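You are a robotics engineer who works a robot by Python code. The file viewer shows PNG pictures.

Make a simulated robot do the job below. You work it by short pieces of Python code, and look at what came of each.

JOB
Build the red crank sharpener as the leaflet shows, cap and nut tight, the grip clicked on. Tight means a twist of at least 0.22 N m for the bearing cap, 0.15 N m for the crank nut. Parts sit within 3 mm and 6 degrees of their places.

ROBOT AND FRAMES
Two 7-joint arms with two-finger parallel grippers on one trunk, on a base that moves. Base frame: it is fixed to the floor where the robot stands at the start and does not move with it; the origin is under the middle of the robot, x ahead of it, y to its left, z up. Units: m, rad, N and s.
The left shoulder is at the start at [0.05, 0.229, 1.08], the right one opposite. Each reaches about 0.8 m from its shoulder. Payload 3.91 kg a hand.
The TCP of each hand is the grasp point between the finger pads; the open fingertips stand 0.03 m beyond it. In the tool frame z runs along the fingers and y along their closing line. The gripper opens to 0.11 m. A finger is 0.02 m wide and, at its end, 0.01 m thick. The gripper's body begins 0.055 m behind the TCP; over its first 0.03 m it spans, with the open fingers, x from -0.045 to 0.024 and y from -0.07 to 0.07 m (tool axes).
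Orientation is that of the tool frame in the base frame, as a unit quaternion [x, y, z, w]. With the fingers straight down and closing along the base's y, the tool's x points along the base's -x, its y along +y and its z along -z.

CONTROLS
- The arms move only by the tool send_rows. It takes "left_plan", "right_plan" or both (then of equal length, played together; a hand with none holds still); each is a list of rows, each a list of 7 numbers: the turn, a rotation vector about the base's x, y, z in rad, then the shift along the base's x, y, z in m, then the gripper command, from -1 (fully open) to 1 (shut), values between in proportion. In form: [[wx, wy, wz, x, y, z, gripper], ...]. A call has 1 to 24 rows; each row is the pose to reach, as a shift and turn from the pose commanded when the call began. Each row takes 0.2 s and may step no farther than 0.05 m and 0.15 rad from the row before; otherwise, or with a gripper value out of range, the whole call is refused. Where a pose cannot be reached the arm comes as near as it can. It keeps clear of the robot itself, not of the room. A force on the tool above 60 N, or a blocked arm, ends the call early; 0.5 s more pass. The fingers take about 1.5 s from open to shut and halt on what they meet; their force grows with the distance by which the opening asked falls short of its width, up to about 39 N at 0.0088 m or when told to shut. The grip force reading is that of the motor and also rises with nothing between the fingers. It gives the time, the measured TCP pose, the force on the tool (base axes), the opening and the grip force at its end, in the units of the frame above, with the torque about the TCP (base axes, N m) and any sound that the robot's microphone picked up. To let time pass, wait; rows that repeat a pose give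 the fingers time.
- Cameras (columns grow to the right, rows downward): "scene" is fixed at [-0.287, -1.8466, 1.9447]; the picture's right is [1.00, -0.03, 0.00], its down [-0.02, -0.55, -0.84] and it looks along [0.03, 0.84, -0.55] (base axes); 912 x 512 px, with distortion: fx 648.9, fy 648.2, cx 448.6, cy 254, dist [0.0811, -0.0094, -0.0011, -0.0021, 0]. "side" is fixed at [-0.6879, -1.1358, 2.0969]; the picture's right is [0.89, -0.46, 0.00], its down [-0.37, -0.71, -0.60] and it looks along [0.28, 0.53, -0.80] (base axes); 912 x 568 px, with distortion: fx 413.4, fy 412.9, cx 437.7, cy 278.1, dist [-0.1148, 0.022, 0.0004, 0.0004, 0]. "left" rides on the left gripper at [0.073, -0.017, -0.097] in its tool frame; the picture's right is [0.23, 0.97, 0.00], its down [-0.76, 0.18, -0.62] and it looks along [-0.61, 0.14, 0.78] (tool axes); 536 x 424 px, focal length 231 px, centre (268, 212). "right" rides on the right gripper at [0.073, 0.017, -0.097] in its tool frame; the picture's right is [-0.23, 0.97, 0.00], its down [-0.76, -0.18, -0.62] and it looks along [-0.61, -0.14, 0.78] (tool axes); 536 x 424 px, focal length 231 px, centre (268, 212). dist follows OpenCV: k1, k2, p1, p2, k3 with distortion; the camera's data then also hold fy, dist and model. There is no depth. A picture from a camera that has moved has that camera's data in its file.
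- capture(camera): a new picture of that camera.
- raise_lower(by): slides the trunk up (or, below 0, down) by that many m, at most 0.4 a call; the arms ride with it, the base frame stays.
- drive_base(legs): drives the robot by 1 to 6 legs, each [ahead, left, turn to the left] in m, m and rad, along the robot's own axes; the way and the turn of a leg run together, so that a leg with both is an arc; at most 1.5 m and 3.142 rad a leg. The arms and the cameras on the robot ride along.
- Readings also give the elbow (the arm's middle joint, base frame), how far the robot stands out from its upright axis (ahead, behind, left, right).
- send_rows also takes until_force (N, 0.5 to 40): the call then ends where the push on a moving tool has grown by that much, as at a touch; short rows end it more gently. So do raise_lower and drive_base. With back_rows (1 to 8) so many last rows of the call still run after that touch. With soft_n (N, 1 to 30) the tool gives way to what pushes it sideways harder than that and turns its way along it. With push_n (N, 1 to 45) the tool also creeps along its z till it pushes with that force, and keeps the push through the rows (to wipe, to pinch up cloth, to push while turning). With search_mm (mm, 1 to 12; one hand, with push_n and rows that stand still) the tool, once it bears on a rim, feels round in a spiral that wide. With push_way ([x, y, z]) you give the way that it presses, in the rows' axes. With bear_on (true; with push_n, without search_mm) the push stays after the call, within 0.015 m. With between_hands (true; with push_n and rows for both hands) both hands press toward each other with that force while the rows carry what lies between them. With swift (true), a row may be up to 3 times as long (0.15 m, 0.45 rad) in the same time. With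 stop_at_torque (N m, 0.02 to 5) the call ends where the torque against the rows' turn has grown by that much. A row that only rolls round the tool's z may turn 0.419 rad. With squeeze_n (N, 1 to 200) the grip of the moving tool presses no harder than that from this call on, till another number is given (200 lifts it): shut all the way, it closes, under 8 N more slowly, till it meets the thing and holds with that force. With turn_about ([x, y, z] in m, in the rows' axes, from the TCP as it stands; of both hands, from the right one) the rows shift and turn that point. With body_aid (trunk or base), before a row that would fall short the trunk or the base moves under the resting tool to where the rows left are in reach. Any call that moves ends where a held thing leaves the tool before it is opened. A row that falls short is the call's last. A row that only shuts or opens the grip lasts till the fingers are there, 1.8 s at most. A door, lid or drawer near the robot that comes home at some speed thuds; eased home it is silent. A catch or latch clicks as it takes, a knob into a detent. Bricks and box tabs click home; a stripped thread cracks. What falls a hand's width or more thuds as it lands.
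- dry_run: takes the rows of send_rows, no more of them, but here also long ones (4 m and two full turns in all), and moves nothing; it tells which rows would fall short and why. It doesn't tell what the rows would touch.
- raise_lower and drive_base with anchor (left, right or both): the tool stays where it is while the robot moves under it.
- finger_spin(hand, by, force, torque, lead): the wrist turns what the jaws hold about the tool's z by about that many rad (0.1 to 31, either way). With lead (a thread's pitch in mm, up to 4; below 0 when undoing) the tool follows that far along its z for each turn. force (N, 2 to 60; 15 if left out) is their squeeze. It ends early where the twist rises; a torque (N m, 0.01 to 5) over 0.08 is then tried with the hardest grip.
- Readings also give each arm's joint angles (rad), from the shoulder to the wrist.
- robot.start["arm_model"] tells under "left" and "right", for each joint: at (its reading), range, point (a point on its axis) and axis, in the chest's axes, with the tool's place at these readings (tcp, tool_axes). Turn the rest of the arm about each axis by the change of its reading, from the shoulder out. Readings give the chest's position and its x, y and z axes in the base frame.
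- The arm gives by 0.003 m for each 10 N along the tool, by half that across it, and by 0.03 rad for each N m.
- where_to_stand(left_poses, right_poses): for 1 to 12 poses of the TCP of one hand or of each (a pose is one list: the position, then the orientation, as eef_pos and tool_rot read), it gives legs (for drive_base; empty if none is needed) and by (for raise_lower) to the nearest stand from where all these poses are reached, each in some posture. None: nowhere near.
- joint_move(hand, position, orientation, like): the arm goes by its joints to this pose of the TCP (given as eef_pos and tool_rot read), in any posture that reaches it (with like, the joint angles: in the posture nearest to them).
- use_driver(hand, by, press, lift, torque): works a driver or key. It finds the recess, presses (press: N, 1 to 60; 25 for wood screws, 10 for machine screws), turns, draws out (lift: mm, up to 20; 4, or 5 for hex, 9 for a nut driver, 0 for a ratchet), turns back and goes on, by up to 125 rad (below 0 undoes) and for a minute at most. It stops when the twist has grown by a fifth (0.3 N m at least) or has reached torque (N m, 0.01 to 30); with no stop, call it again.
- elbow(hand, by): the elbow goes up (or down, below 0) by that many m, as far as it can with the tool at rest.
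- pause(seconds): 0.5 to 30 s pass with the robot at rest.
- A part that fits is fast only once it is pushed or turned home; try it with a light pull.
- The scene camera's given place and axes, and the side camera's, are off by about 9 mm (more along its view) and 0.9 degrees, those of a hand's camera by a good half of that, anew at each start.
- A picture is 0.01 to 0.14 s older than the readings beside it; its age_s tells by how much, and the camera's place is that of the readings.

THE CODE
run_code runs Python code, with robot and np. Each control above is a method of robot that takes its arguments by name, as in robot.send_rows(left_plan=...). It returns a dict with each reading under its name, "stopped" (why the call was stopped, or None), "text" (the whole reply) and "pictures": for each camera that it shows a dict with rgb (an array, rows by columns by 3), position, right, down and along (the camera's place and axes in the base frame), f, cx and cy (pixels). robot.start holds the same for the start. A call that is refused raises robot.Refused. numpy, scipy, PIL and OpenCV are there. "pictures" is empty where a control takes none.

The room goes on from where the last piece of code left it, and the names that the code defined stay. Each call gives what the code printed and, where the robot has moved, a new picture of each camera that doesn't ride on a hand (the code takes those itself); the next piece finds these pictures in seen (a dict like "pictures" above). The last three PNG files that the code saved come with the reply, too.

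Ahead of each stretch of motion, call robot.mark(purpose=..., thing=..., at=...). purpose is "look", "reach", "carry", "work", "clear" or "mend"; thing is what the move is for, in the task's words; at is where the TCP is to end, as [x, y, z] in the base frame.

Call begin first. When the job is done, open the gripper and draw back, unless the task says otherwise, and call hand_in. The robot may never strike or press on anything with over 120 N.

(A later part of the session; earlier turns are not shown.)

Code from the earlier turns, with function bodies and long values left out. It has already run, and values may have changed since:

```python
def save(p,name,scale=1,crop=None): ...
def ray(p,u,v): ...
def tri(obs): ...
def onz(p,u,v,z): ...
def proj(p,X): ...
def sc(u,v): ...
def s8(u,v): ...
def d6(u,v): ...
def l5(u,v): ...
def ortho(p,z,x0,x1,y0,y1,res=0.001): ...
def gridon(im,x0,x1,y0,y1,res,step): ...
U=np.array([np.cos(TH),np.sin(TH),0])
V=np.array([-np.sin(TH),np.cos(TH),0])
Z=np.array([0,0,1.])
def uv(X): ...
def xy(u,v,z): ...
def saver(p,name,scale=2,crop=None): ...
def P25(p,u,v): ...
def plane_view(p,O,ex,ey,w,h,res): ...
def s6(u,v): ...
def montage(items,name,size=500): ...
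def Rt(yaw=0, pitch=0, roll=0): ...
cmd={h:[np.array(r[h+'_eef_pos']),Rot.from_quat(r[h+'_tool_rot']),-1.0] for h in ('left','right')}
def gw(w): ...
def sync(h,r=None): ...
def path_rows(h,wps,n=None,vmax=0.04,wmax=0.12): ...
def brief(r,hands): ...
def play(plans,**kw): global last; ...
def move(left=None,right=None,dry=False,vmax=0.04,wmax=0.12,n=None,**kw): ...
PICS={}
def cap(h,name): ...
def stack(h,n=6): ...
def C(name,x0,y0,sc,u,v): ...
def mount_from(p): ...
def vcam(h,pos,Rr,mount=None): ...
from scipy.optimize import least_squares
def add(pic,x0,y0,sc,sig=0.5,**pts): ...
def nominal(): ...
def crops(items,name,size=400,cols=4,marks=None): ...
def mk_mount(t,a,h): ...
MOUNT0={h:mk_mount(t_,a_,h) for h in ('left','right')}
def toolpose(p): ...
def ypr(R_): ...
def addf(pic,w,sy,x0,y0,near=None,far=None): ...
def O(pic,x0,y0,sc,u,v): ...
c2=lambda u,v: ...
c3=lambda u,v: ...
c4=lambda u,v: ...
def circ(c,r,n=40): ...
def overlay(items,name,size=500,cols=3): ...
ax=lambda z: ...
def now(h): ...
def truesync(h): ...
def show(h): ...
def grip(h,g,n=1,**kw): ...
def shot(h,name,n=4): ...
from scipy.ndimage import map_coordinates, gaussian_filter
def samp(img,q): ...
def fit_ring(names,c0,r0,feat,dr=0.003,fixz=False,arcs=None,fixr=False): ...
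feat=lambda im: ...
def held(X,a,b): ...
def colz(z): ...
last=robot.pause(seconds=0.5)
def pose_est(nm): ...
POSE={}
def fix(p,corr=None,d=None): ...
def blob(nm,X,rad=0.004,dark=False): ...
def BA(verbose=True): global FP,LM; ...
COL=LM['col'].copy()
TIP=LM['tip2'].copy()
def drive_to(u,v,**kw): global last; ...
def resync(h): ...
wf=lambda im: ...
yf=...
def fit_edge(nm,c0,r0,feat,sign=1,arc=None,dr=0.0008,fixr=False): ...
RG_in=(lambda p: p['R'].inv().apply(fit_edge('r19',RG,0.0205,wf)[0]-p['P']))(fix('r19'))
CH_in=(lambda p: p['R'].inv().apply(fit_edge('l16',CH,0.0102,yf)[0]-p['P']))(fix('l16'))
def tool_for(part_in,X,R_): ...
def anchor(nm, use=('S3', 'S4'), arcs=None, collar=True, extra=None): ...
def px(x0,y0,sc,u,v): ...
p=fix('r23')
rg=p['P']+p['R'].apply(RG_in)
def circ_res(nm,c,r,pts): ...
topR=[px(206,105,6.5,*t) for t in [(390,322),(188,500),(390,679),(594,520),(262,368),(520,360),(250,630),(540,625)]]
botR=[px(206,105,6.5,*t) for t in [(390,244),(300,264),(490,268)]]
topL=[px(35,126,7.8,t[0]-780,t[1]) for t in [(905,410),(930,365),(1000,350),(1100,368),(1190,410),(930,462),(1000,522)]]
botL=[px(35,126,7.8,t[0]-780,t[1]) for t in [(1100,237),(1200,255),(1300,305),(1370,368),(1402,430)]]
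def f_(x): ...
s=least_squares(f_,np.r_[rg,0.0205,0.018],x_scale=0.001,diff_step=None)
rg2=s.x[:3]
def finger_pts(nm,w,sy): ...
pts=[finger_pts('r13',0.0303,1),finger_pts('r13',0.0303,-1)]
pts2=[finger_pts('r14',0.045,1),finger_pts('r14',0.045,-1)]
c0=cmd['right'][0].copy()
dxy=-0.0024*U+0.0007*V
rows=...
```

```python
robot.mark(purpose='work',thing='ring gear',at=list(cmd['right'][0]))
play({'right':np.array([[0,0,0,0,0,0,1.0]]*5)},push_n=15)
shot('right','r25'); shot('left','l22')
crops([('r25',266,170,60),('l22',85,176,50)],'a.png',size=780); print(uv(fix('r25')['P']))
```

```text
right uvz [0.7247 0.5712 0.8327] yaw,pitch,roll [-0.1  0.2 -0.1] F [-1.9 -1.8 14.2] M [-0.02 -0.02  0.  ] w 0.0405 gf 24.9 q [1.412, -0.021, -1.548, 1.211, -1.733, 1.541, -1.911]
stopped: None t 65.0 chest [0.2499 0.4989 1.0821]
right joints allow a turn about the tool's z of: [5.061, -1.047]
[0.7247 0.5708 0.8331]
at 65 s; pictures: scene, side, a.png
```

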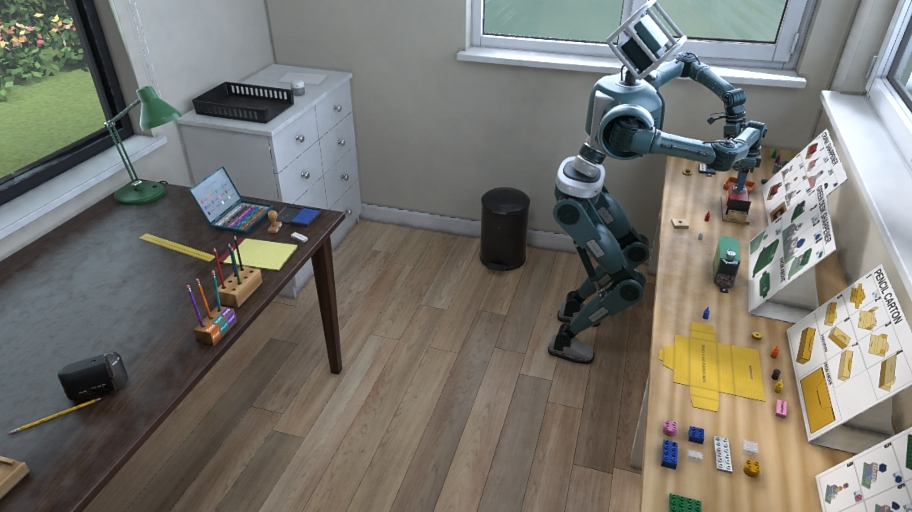

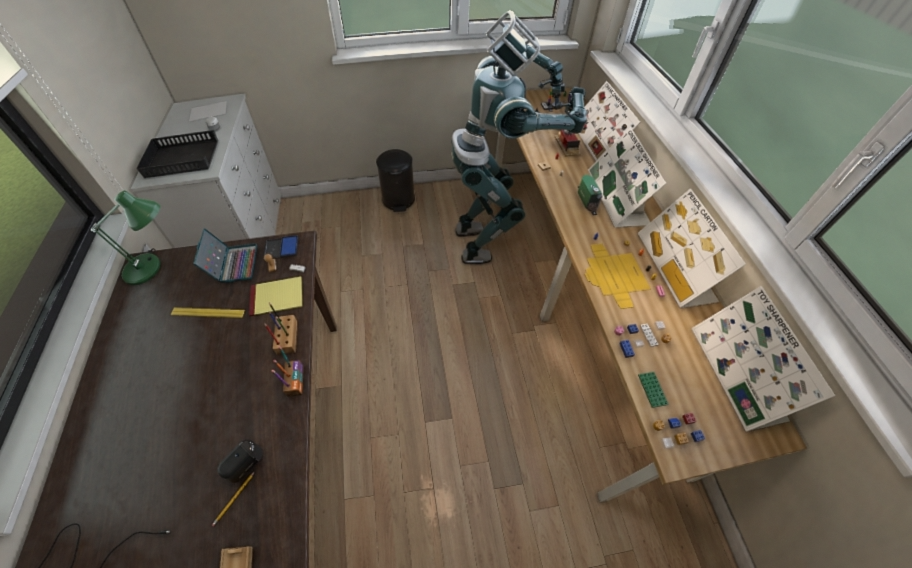

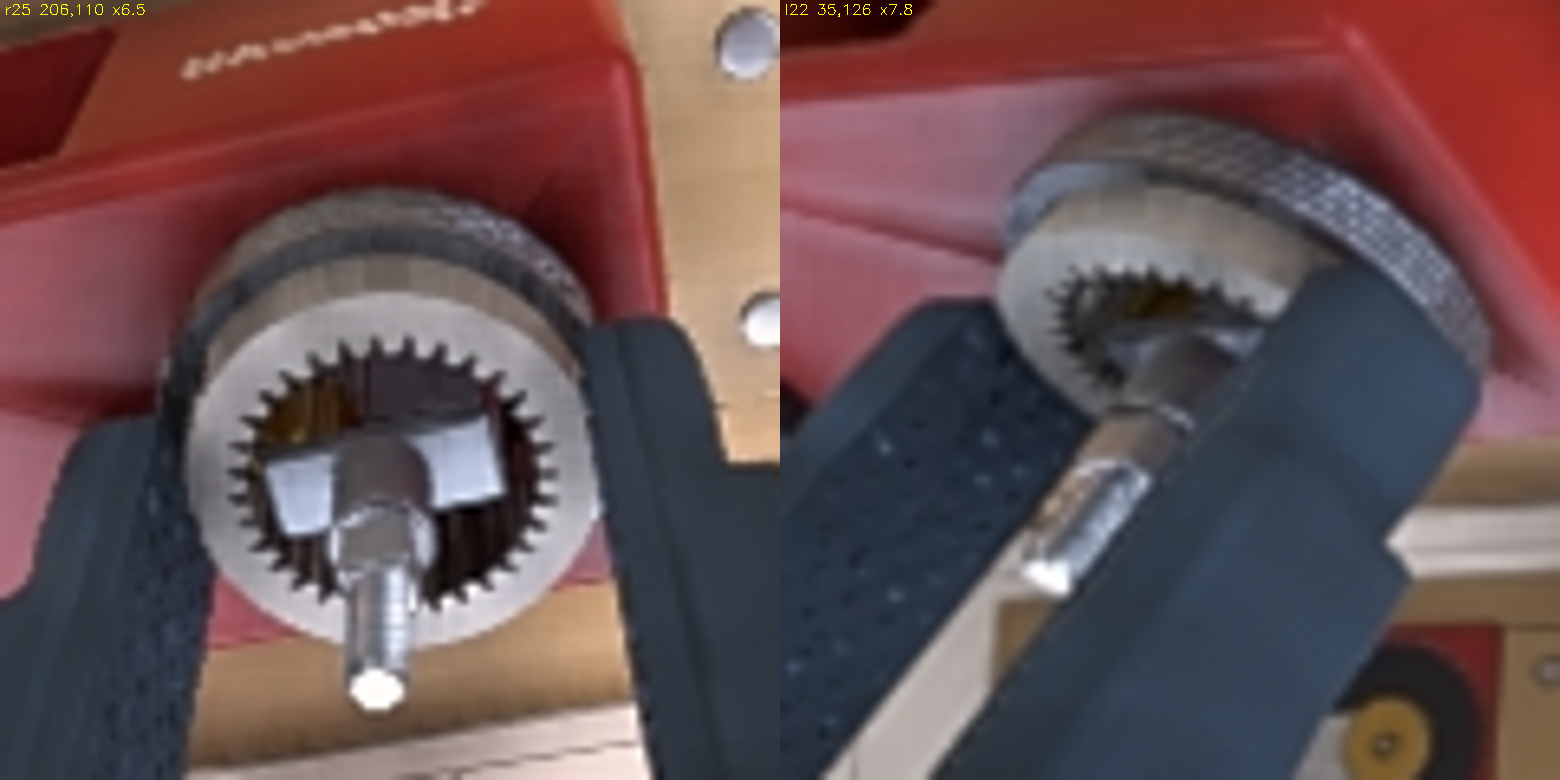

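```python
robot.mark(purpose='clear',thing='ring gear',at=list(colz(0.885)))
play({'right':np.array([[0,0,0,0,0,0.0065,1.0],[0,0,0,0,0,0.0065,gw(0.06)],[0,0,0,0,0,0.0065,gw(0.06)],[0,0,0,0,0,0.0065,gw(0.06)]])})
resync('right')
print(last['right_gripper_width'])
if last['right_gripper_width']>0.05:
    move(right=[(cmd['right'][0]+0.052*Z,)],vmax=0.025)
    shot('right','r26'); shot('left','l23')
    crops([('r26',266,140,45),('l23',85,176,50)],'a.png',size=780)
RO=(xy(0.715,0.385,0.875),Rt(25,18),gw(0.03))
c=vcam('right',RO[0],RO[1],MOUNT0); print(uv(c['position']),proj(c,[COL,colz(0.836),colz(0.87)]))
Rl=Rt(40,0); T=tool_for(CH_in,colz(0.869),Rl)
Lw=[(xy(0.71,0.70,0.897),Rt(-5,8)),(xy(0.725,0.60,0.895),Rt(30,0)),(T,Rl)]
Rw=[(xy(0.72,0.47,0.895),Rt(10,8)),RO]
d=move(left=Lw,right=Rw,dry=True)
```

```text
right uvz [0.7251 0.5709 0.8309] yaw,pitch,roll [-0.1  0.2 -0.1] F [ 0.  -0.4  0.4] M [-0.01  0.03  0.  ] w 0.0604 gf 0.1 q [1.412, -0.019, -1.55, 1.216, -1.733, 1.539, -1.908]
stopped: None t 66.1 chest [0.2503 0.5003 1.0819]
right joints allow a turn about the tool's z of: [5.236, -1.047]
0.0604
right uvz [0.7231 0.5711 0.8836] yaw,pitch,roll [0.  0.5 0.1] F [0.3 0.1 0.6] M [0.02 0.02 0.03] w 0.0604 gf 0.0 q [1.496, -0.012, -1.494, 1.244, -1.672, 1.62, -1.895]
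stopped: None t 67.1 chest [0.2503 0.5003 1.0819]
right joints allow a turn about the tool's z of: [4.887, -1.047]
[0.6173 0.3584 0.9449] [[451.9013 160.5505]
 [475.5855 193.1382]
 [501.0757 228.2109]]
12 rows: every row is in reach
at 67 s; pictures: scene, side, a.png
```

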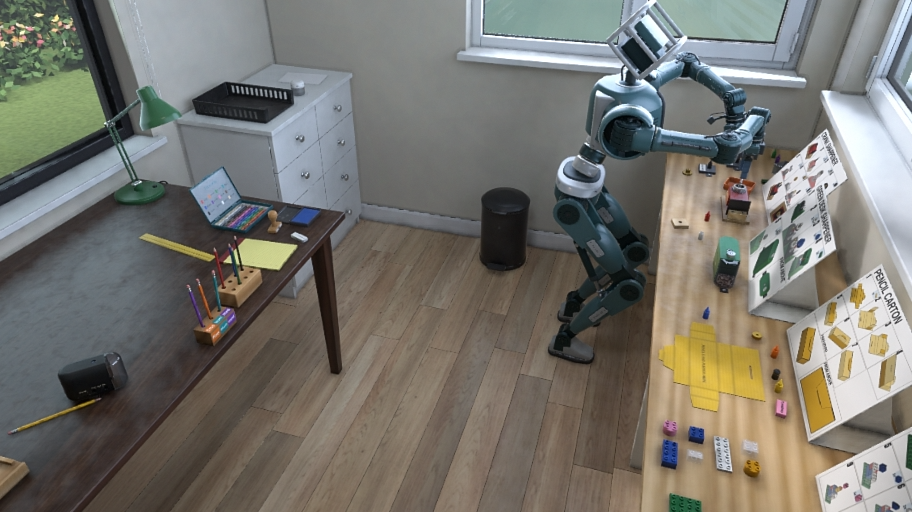

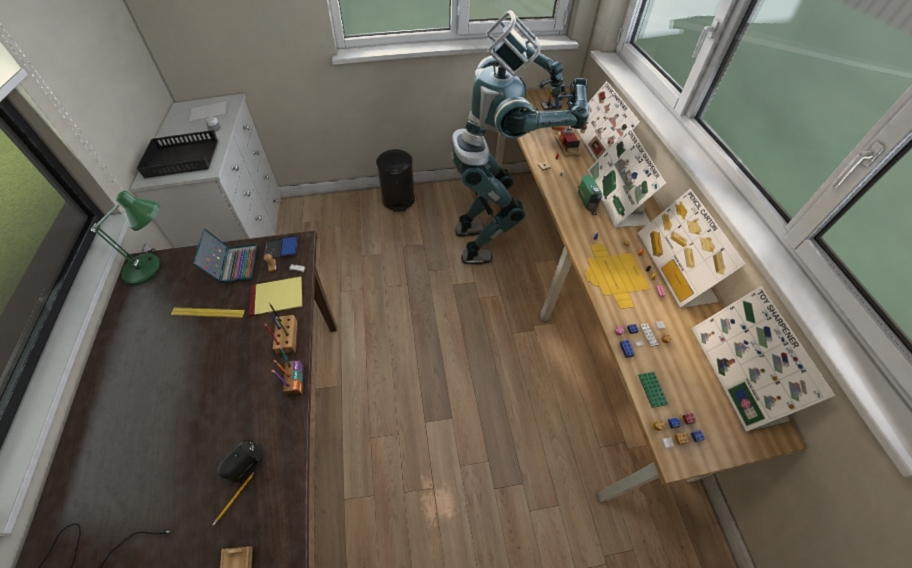

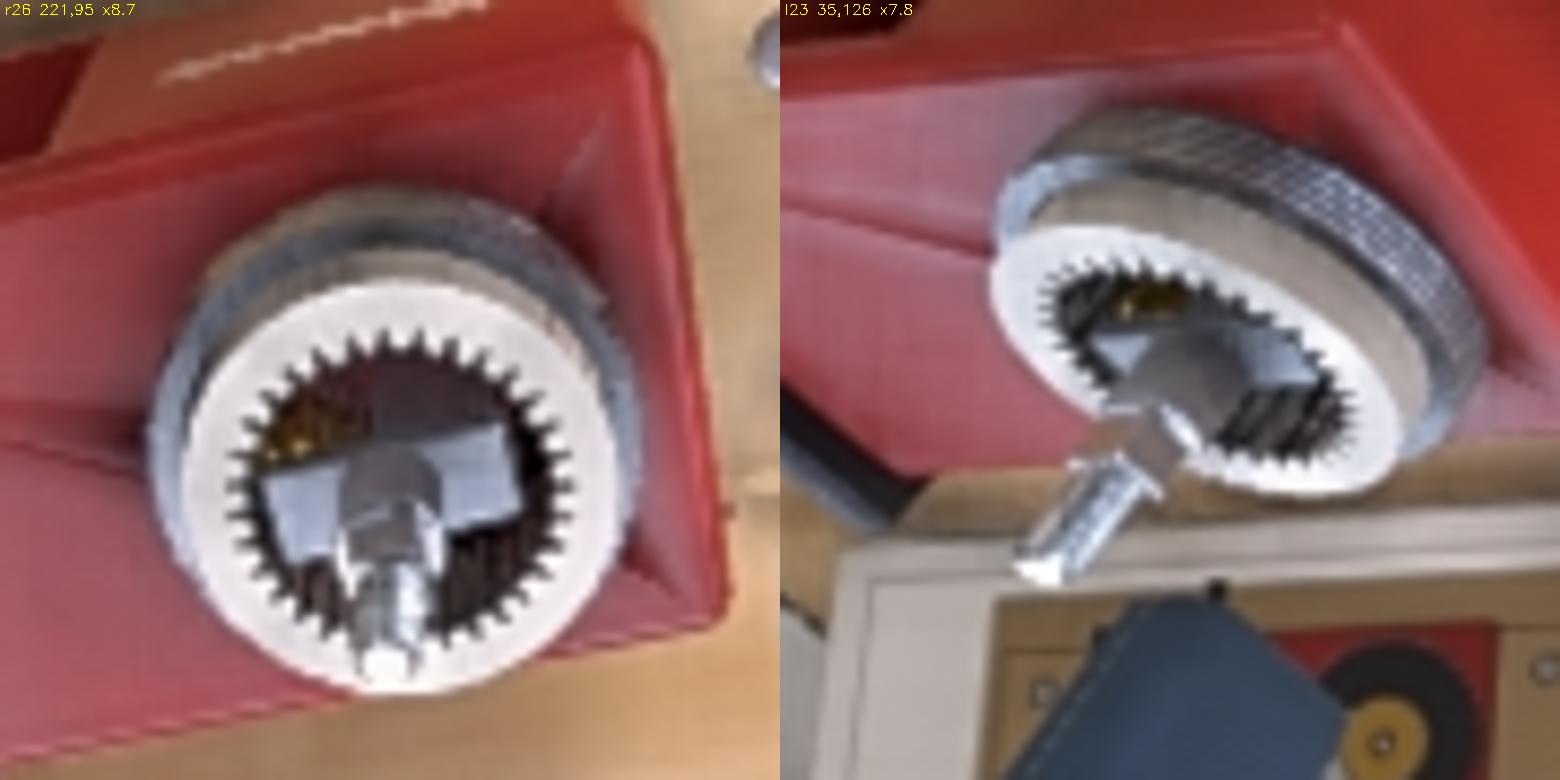

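```python
robot.mark(purpose='carry',thing='bearing cap',at=list(T))
move(left=Lw,right=Rw)
shot('right','r27'); shot('left','l24')
anchor('l24',collar=False); anchor('r27',use=('S1','S2'),collar=False)
p=fix('l24'); ch=p['P']+p['R'].apply(CH_in); print(uv(ch),uv(fit_edge('l24',ch,0.0102,yf)[0]))
pts=[circ(COL,0.0226),circ(ch,0.0102),circ(ch-0.004*Z,0.028),circ(ch-0.023*Z,0.028),circ(TIP,0.003,10)]
overlay([('l24',(266,170),85,pts),('r27',colz(0.835),60,pts)],'a.png',size=780)
```

```text
left uvz [0.7254 0.5712 0.8805] yaw,pitch,roll [40.  -0.3  0.4] F [-0.5 -0.8  0.2] M [0.02 0.01 0.  ] w 0.0561 gf 22.6 q [1.716, 0.414, -1.805, 1.599, -1.436, 1.398, -1.283]
right uvz [0.7152 0.3836 0.8756] yaw,pitch,roll [25.  17.5  0.2] F [-0.1  0.3 -0.2] M [-0.    0.01  0.03] w 0.0304 gf 0.1 q [1.454, 0.707, -1.517, 1.948, -1.881, 1.368, -2.327]
stopped: None t 69.8 chest [0.25   0.4983 1.0831]
left joints allow a turn about the tool's z of: [1.571, -4.363]
right joints allow a turn about the tool's z of: [5.76, -0.698]
l24 anchored on 0 shift [0. 0. 0.] res []
r27 anchored on 2 shift [ 0.0002 -0.0005  0.0001] res [ 0.2 -0.9 -0.6  1.2]
[0.7261 0.5709 0.869 ] [0.726  0.5709 0.869 ]
at 70 s; pictures: scene, side, a.png
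```

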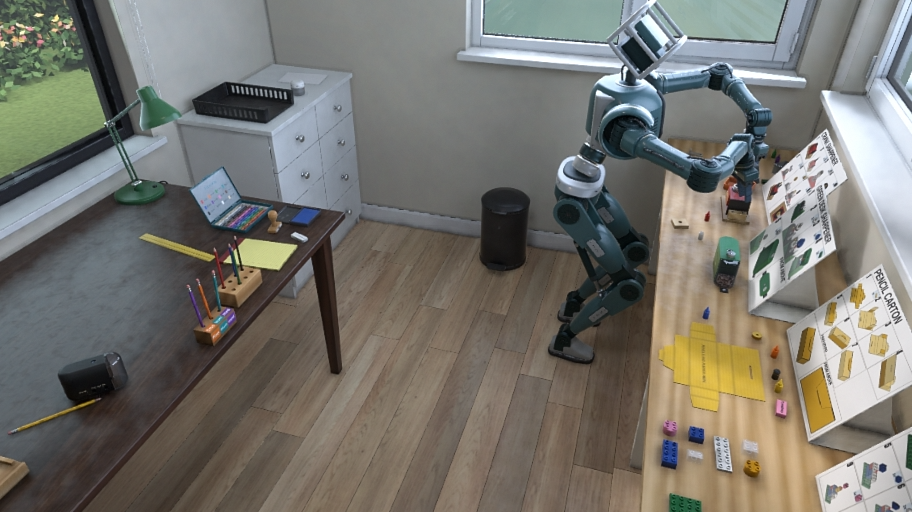

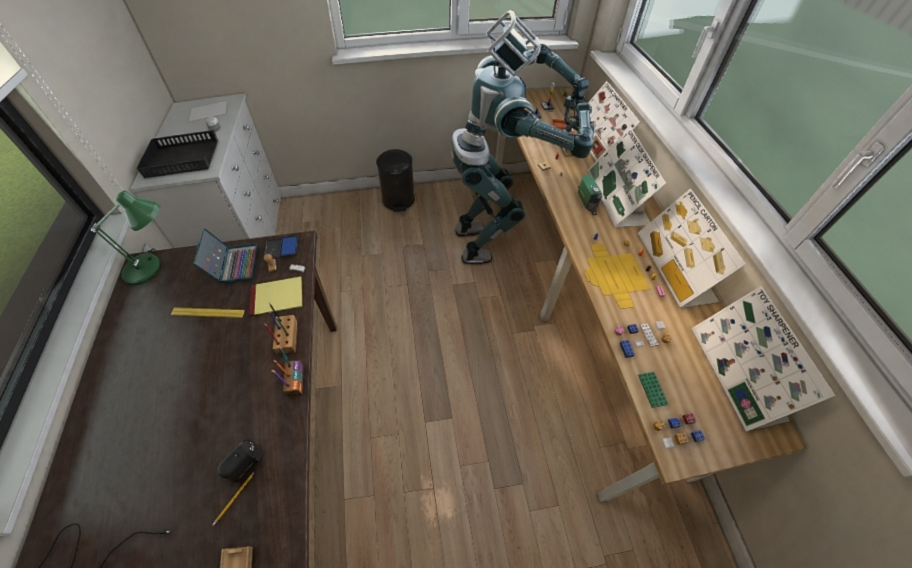

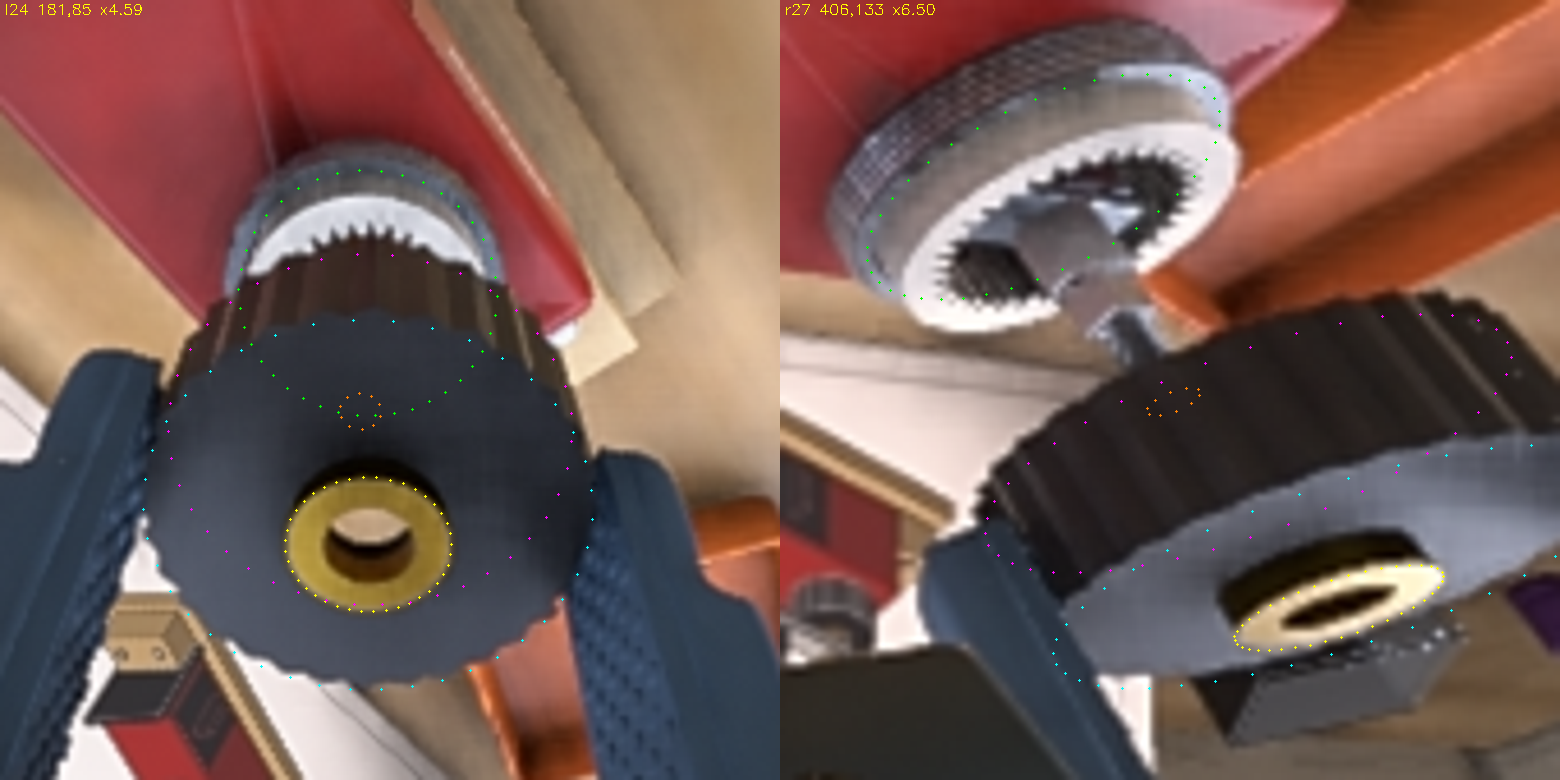

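```python
cmd['left'][0]=p['P'].copy(); cmd['left'][1]=p['R']
Rl=Rt(40,0.15,0.1)
T1=tool_for(CH_in,colz(0.858)+0.0002*U,Rl); T2=tool_for(CH_in,colz(0.811)+0.0002*U,Rl)
robot.mark(purpose='carry',thing='bearing cap',at=list(T2+0.008*Z))
move(left=[(T1,Rl),(T2,Rl)],vmax=0.006,until_force=4)
shot('right','r28'); shot('left','l25'); POSE['r28']=POSE['r27']
p=fix('l25'); ch=p['P']+p['R'].apply(CH_in); print(uv(ch),uv(fit_edge('l25',ch,0.0102,yf)[0]))
pts=[circ(COL,0.0226),circ(ch,0.0102),circ(ch-0.005*Z,0.028),circ(ch-0.0245*Z,0.028),circ(TIP,0.003,10)]
overlay([('l25',(266,190),85,pts),('r28',colz(0.815),60,pts)],'a.png',size=780)
```

```text
left uvz [0.7254 0.5695 0.8361] yaw,pitch,roll [39.8  0.4  0.1] F [-0.7  0.2  0.1] M [0.01 0.   0.01] w 0.0561 gf 22.9 q [1.641, 0.396, -1.843, 1.581, -1.511, 1.326, -1.272]
stopped: stopped in row 11 (left hand): the force on the tool changed by as much as was asked; the commanded pose now lies on the row's line, as far along as the tool got t 72.6 chest [0.2499 0.4986 1.083 ]
left joints allow a turn about the tool's z of: [1.745, -4.189]
stopped in row 11 (left hand): the force on the tool changed by as much as was asked; the commanded pose now lies on the row's line, as far along as the tool got
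[0.7264 0.5693 0.8247] [0.7264 0.5693 0.8247]
at 73 s; pictures: scene, side, a.png
```

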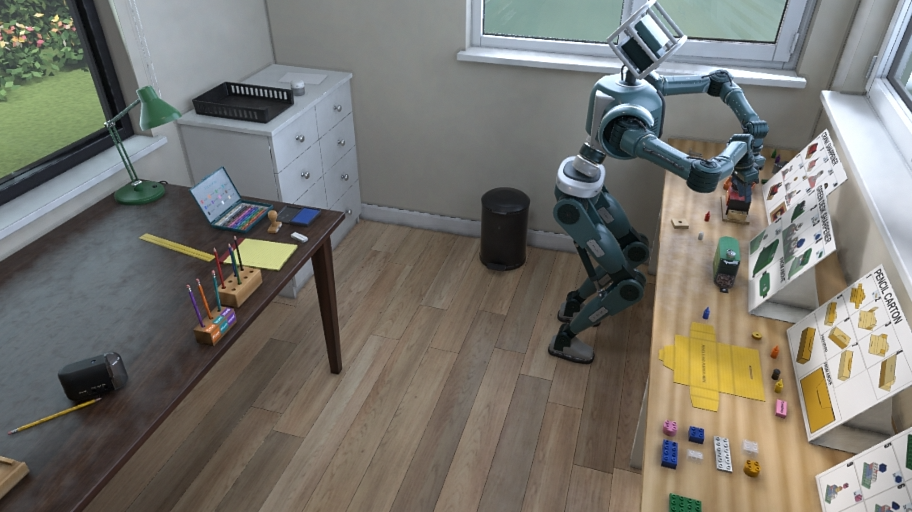

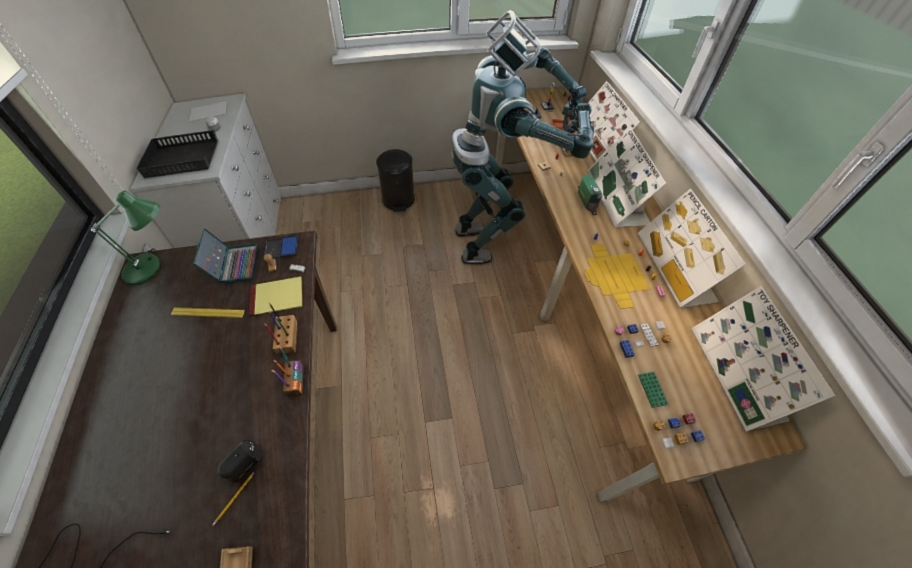

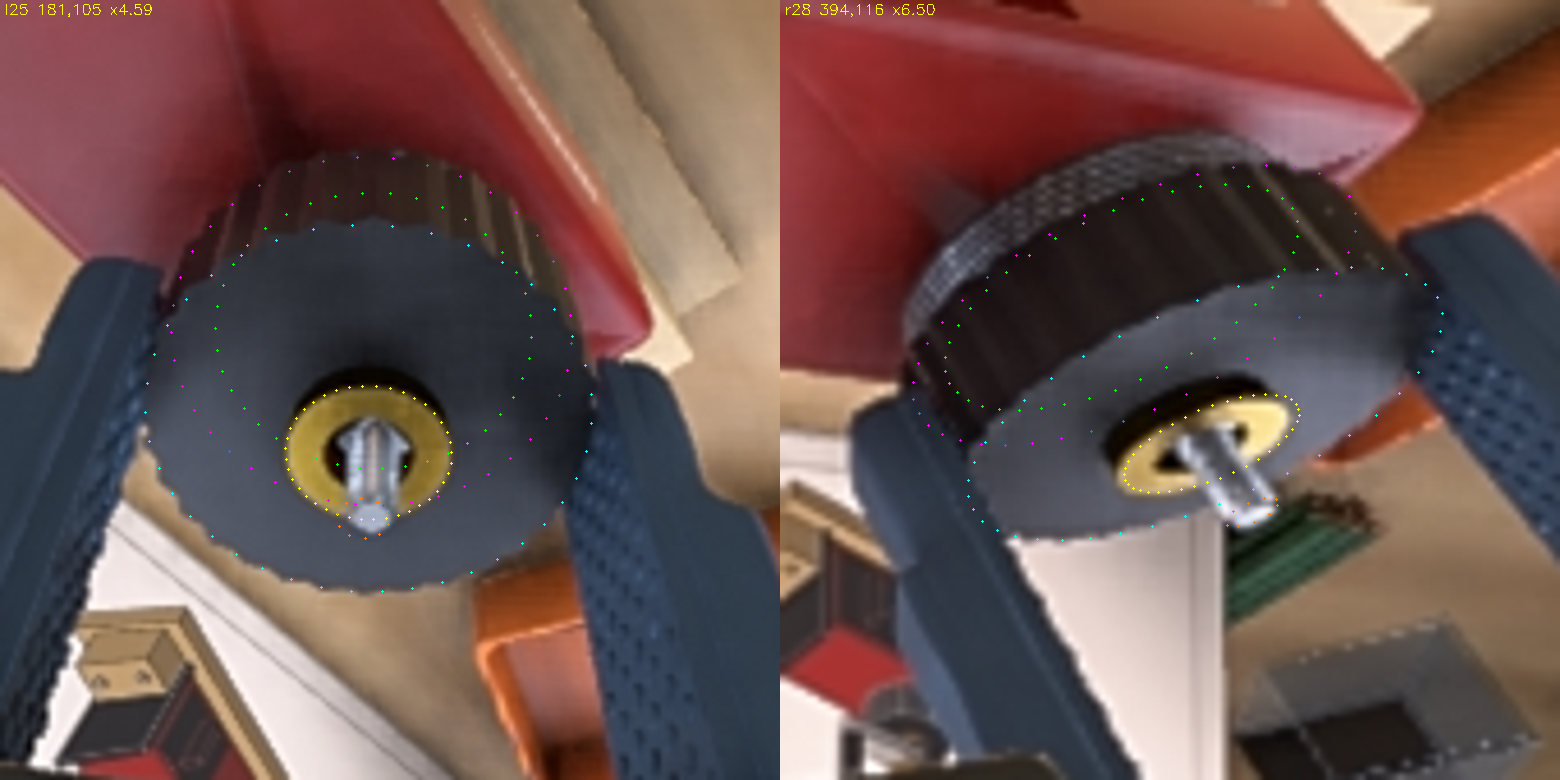

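```python
dxy=-0.0007*U+0.0006*V
rows=[np.r_[0,0,0,dxy+0.0003*Z,1],np.r_[0,0,0,dxy,1]]+[np.r_[0,0,0,dxy-dz*Z,1] for dz in np.arange(0.002,0.0161,0.002)]
play({'left':np.array(rows)},until_force=6)
shot('right','r29'); shot('left','l26'); POSE['r29']=POSE['r27']
p=fix('l26'); ch=p['P']+p['R'].apply(CH_in); print(uv(ch),uv(fit_edge('l26',ch,0.0102,yf)[0]))
pts=[circ(COL,0.0226),circ(ch,0.0102),circ(ch-0.005*Z,0.028),circ(ch-0.0245*Z,0.028),circ(TIP,0.003,10)]
overlay([('l26',(266,190),85,pts),('r29',colz(0.815),60,pts)],'a.png',size=780)
```

```text
left uvz [0.7255 0.5696 0.8358] yaw,pitch,roll [39.8  0.2  0.1] F [-0.9 -0.2 -0.2] M [0.01 0.06 0.  ] w 0.0561 gf 23.1 q [1.641, 0.4, -1.843, 1.587, -1.513, 1.328, -1.271]
stopped: stopped in row 6 (left hand): the force on the tool changed by as much as was asked; the commanded pose now lies on the row's line, as far along as the tool got t 74.2 chest [0.2499 0.4986 1.083 ]
left joints allow a turn about the tool's z of: [1.745, -4.189]
stopped in row 6 (left hand): the force on the tool changed by as much as was asked; the commanded pose now lies on the row's line, as far along as the tool got
[0.7264 0.5692 0.8245] [0.7264 0.5693 0.8245]
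at 74 s; pictures: scene, side, a.png
```

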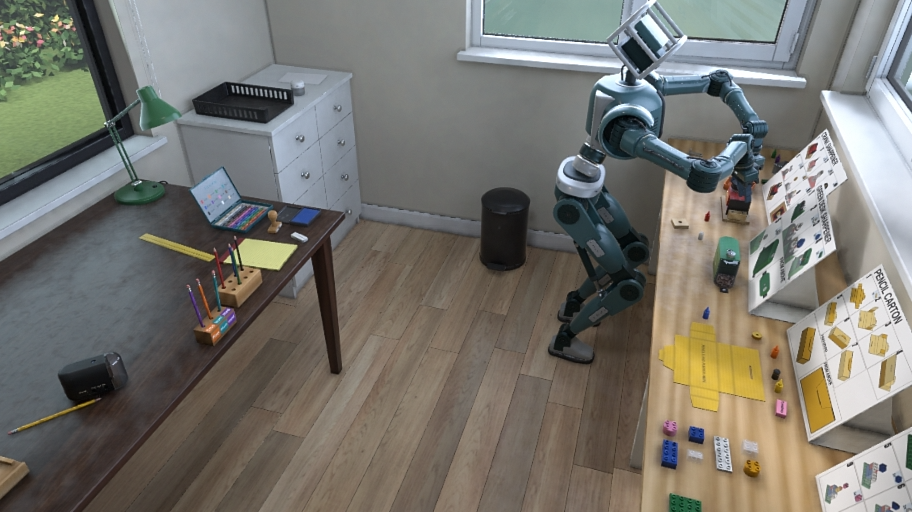

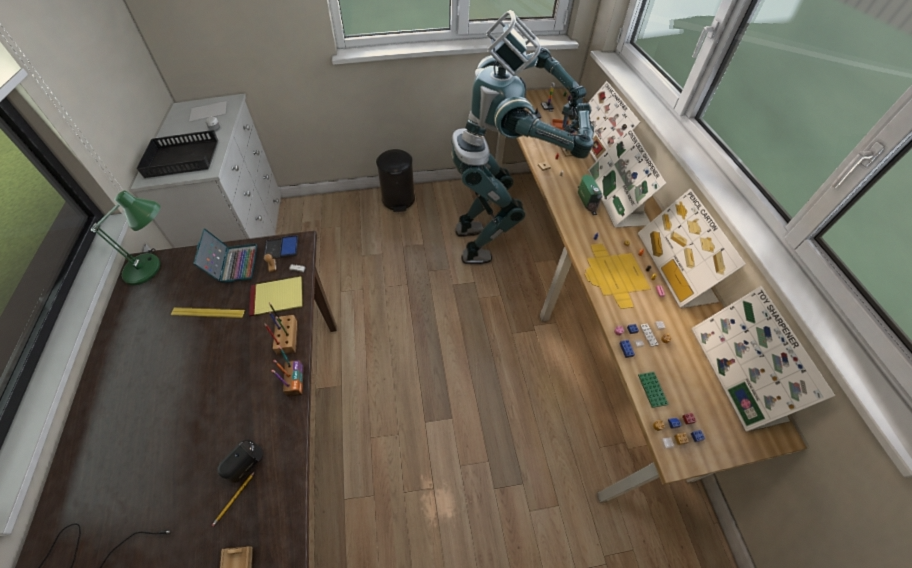

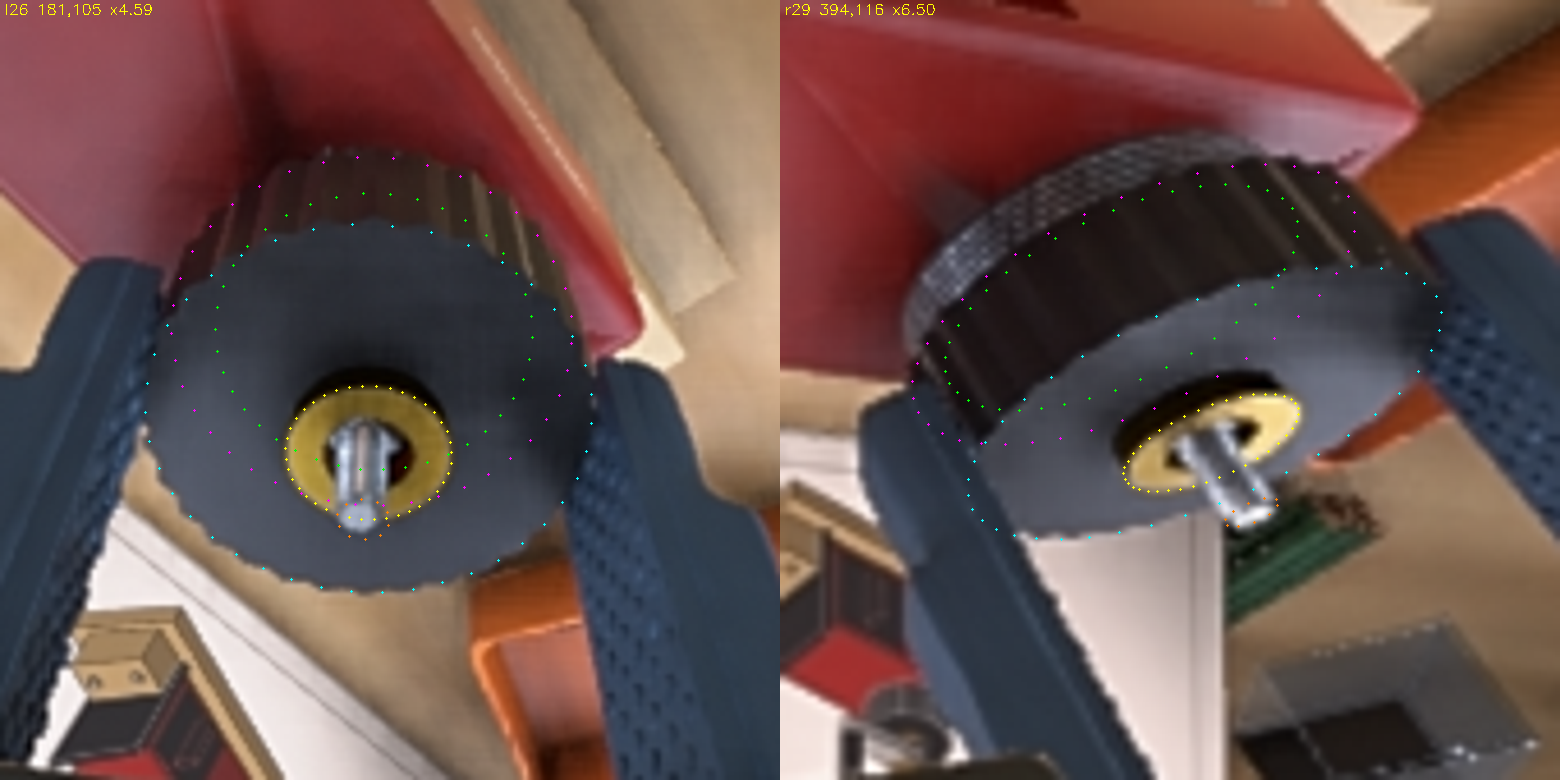

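```python
dxy=0.00045*U-0.0004*V
play({'left':np.array([np.r_[0,0,0,dxy,1]])})
robot.mark(purpose='work',thing='bearing cap',at=list(cmd['left'][0]-0.006*Z))
play({'left':np.array([[0,0,0,0,0,0,1.0]]*3)},push_n=8,search_mm=2)
shot('right','r30'); shot('left','l27'); POSE['r30']=POSE['r27']
p=fix('l27'); ch=p['P']+p['R'].apply(CH_in); print(uv(ch),uv(fit_edge('l27',ch,0.0102,yf)[0]))
pts=[circ(COL,0.0226),circ(ch,0.0102),circ(ch-0.005*Z,0.028),circ(ch-0.0245*Z,0.028),circ(TIP,0.003,10)]
overlay([('l27',(266,190),85,pts),('r30',colz(0.815),60,pts)],'a.png',size=780)
```

```text
left uvz [0.7256 0.5696 0.8358] yaw,pitch,roll [39.8  0.2  0.1] F [-0.1  0.1 -1. ] M [0.04 0.01 0.  ] w 0.0561 gf 23.2 q [1.641, 0.4, -1.843, 1.587, -1.513, 1.328, -1.271]
stopped: None t 74.6 chest [0.25   0.4986 1.0831]
left joints allow a turn about the tool's z of: [1.745, -4.189]
left uvz [0.7261 0.5701 0.8328] yaw,pitch,roll [40.9  0.3 -0.2] F [-0.3 -1.  -1. ] M [-0.01  0.02  0.02] w 0.0561 gf 22.8 q [1.618, 0.403, -1.827, 1.585, -1.536, 1.33, -1.248]
stopped: stopped in row 3 (left hand): it sank and bears again, or is held from two sides; the commanded pose is now the measured one t 88.8 chest [0.2499 0.4985 1.0829]
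left joints allow a turn about the tool's z of: [1.745, -4.189]
the left tool went since the first touch: [0.0001, -0.0003, -0.0051]
stopped in row 3 (left hand): it sank and bears again, or is held from two sides; the commanded pose is now the measured one
[0.7263 0.5694 0.821 ] [0.7262 0.5692 0.821 ]
at 89 s; pictures: scene, side, a.png
```

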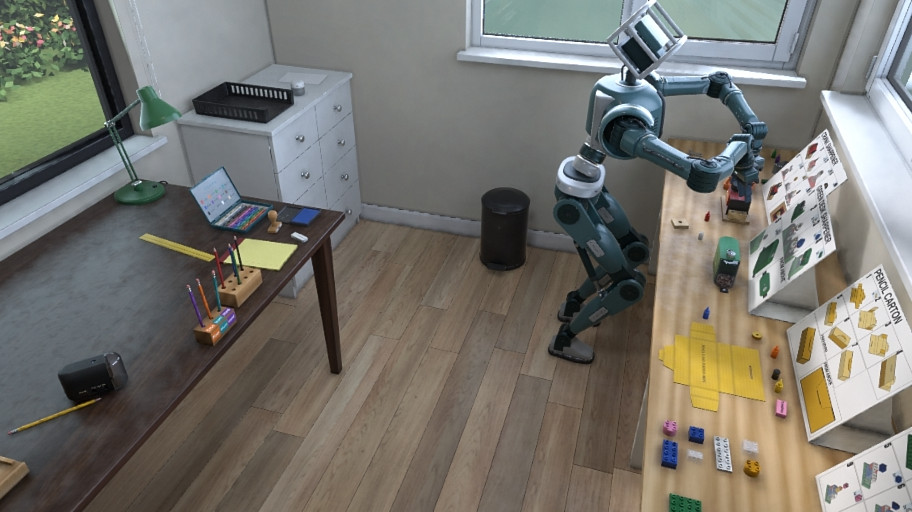

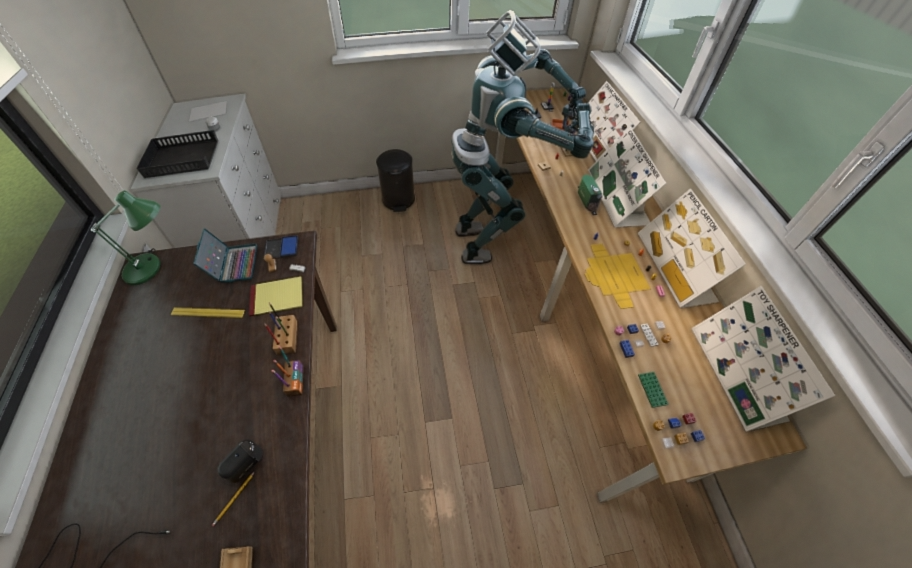

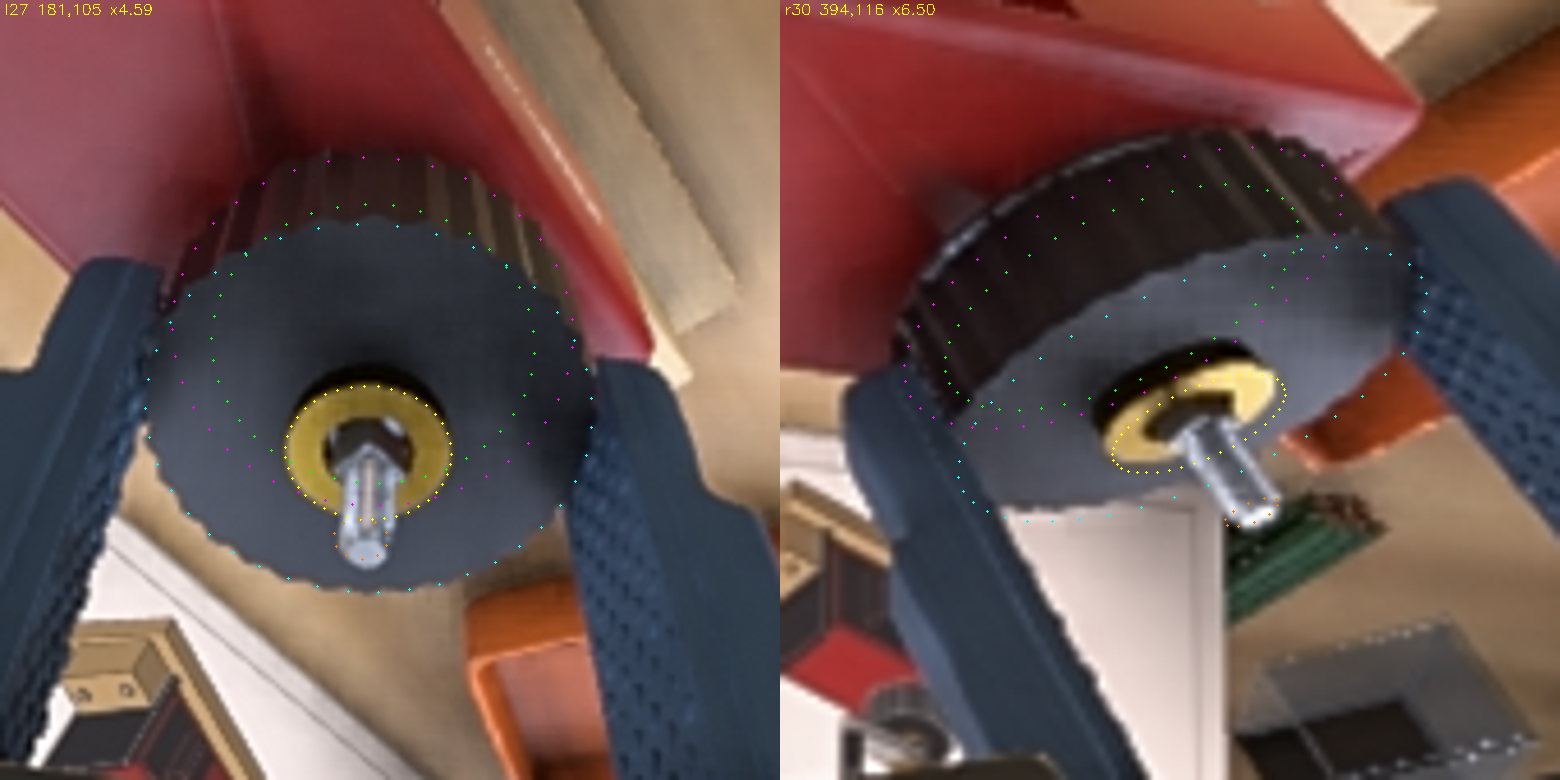

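```python
robot.mark(purpose='work',thing='bearing cap',at=list(cmd['left'][0]-0.003*Z))
last=robot.finger_spin(hand='left',by=6.3,force=15,torque=0.32,lead=1.5); brief(last,['left']); resync('left')
shot('right','r31'); shot('left','l28'); POSE['r31']=POSE['r27']
def bush_z(nm):
    best=None
    for z in np.arange(0.810,0.823,0.0002):
        F=fix(nm); I=gaussian_filter(yf(PICS[nm]['rgb'].astype(float)),0.6); c=colz(z)
        s=(samp(I,proj(F,circ(c,0.009,60)))-samp(I,proj(F,circ(c,0.0115,60)))).mean()
        if best is None or s>best[0]: best=(s,z)
    return best[1]
print('bush z',[bush_z(n) for n in ('r30','r31')])
crops([('l28',266,190,85),('r31',454,176,60)],'a.png',size=780)
```

```text
left uvz [0.7255 0.5704 0.8293] yaw,pitch,roll [40.4  0.8 -0.8] F [-0.   0.3 -0.2] M [-0.   -0.02  0.  ] w 0.0714 gf 0.0 q [1.494, 0.429, -1.658, 1.597, -1.662, 1.443, -1.253]
stopped: None t 114.1 chest [0.2498 0.5012 1.0801]
fingers rolled: 6.301
strokes: 3
bush z [np.float64(0.8185999999999991), np.float64(0.8163999999999993)]
at 114 s; pictures: scene, side, a.png
```

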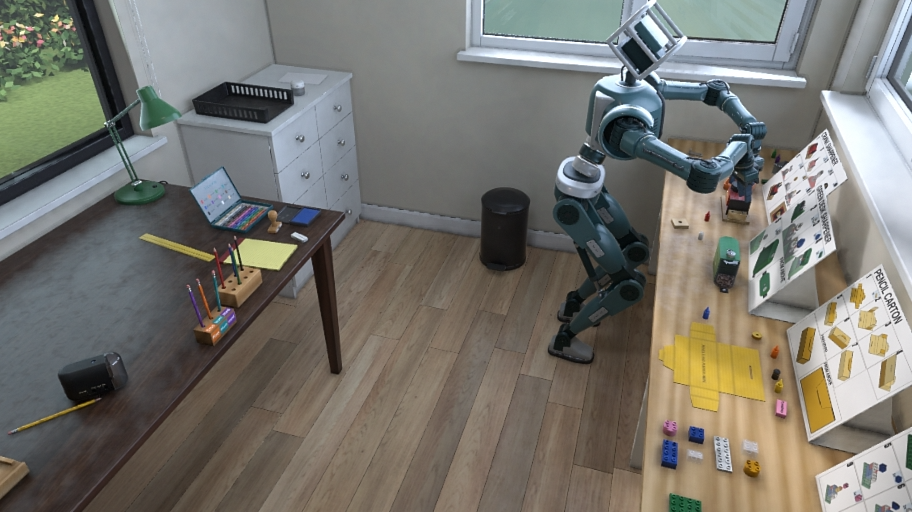

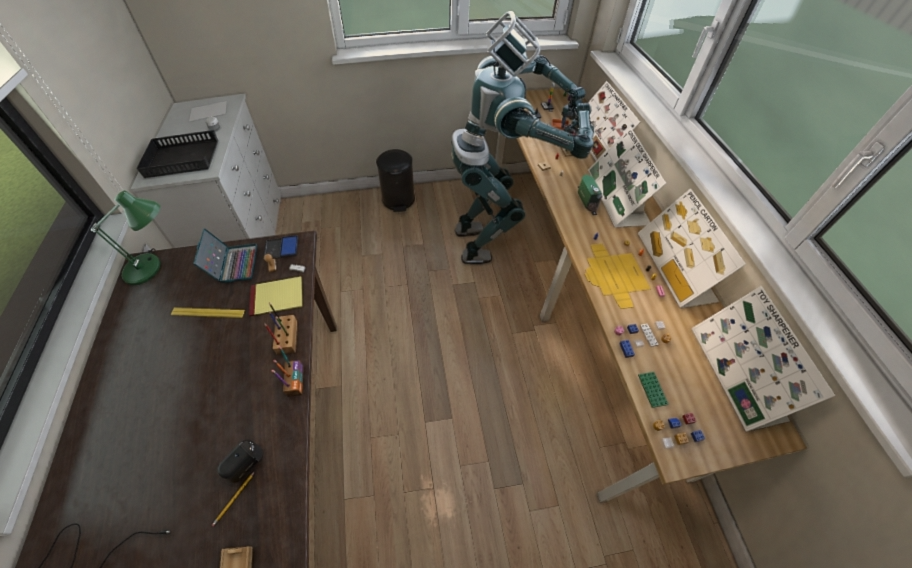

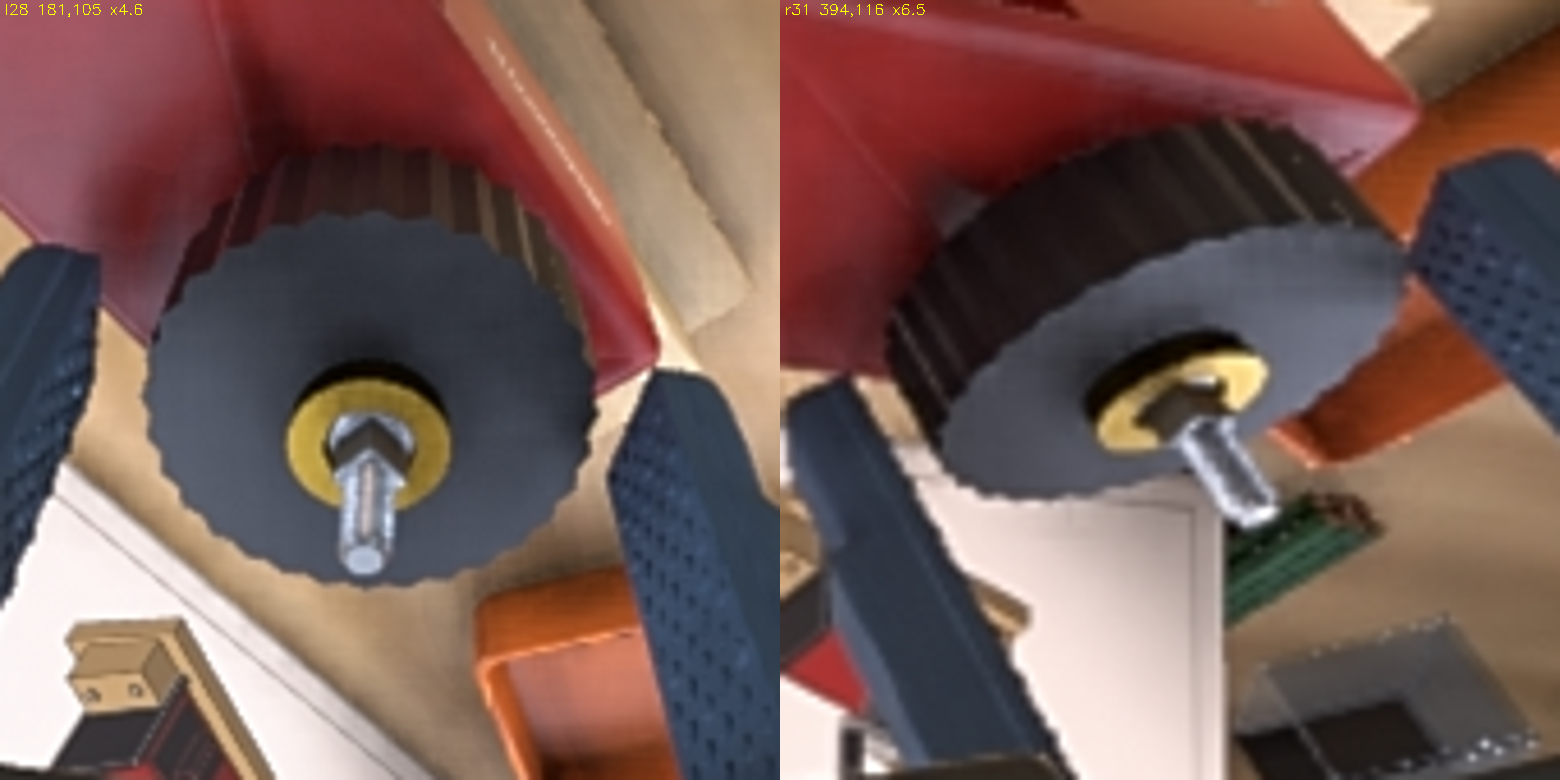

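```python
last=robot.finger_spin(hand='left',by=9.5,force=15,torque=0.32,lead=2.0); brief(last,['left']); resync('left')
shot('right','r32'); shot('left','l29'); POSE['r32']=POSE['r27']
print('bush z',[bush_z(n) for n in ('r31','r32')])
crops([('l29',266,190,85),('r32',454,176,60)],'a.png',size=780)
```

```text
left uvz [0.7268 0.5718 0.8272] yaw,pitch,roll [36.1  0.8 -1. ] F [0.4 0.1 0.2] M [-0.03  0.01  0.03] w 0.0714 gf 0.0 q [1.417, 0.436, -1.566, 1.599, -1.728, 1.499, -1.342]
stopped: None t 152.1 chest [0.2498 0.5012 1.0801]
fingers rolled: 9.495
strokes: 4
bush z [np.float64(0.8163999999999993), np.float64(0.8133999999999997)]
at 152 s; pictures: scene, side, a.png
```

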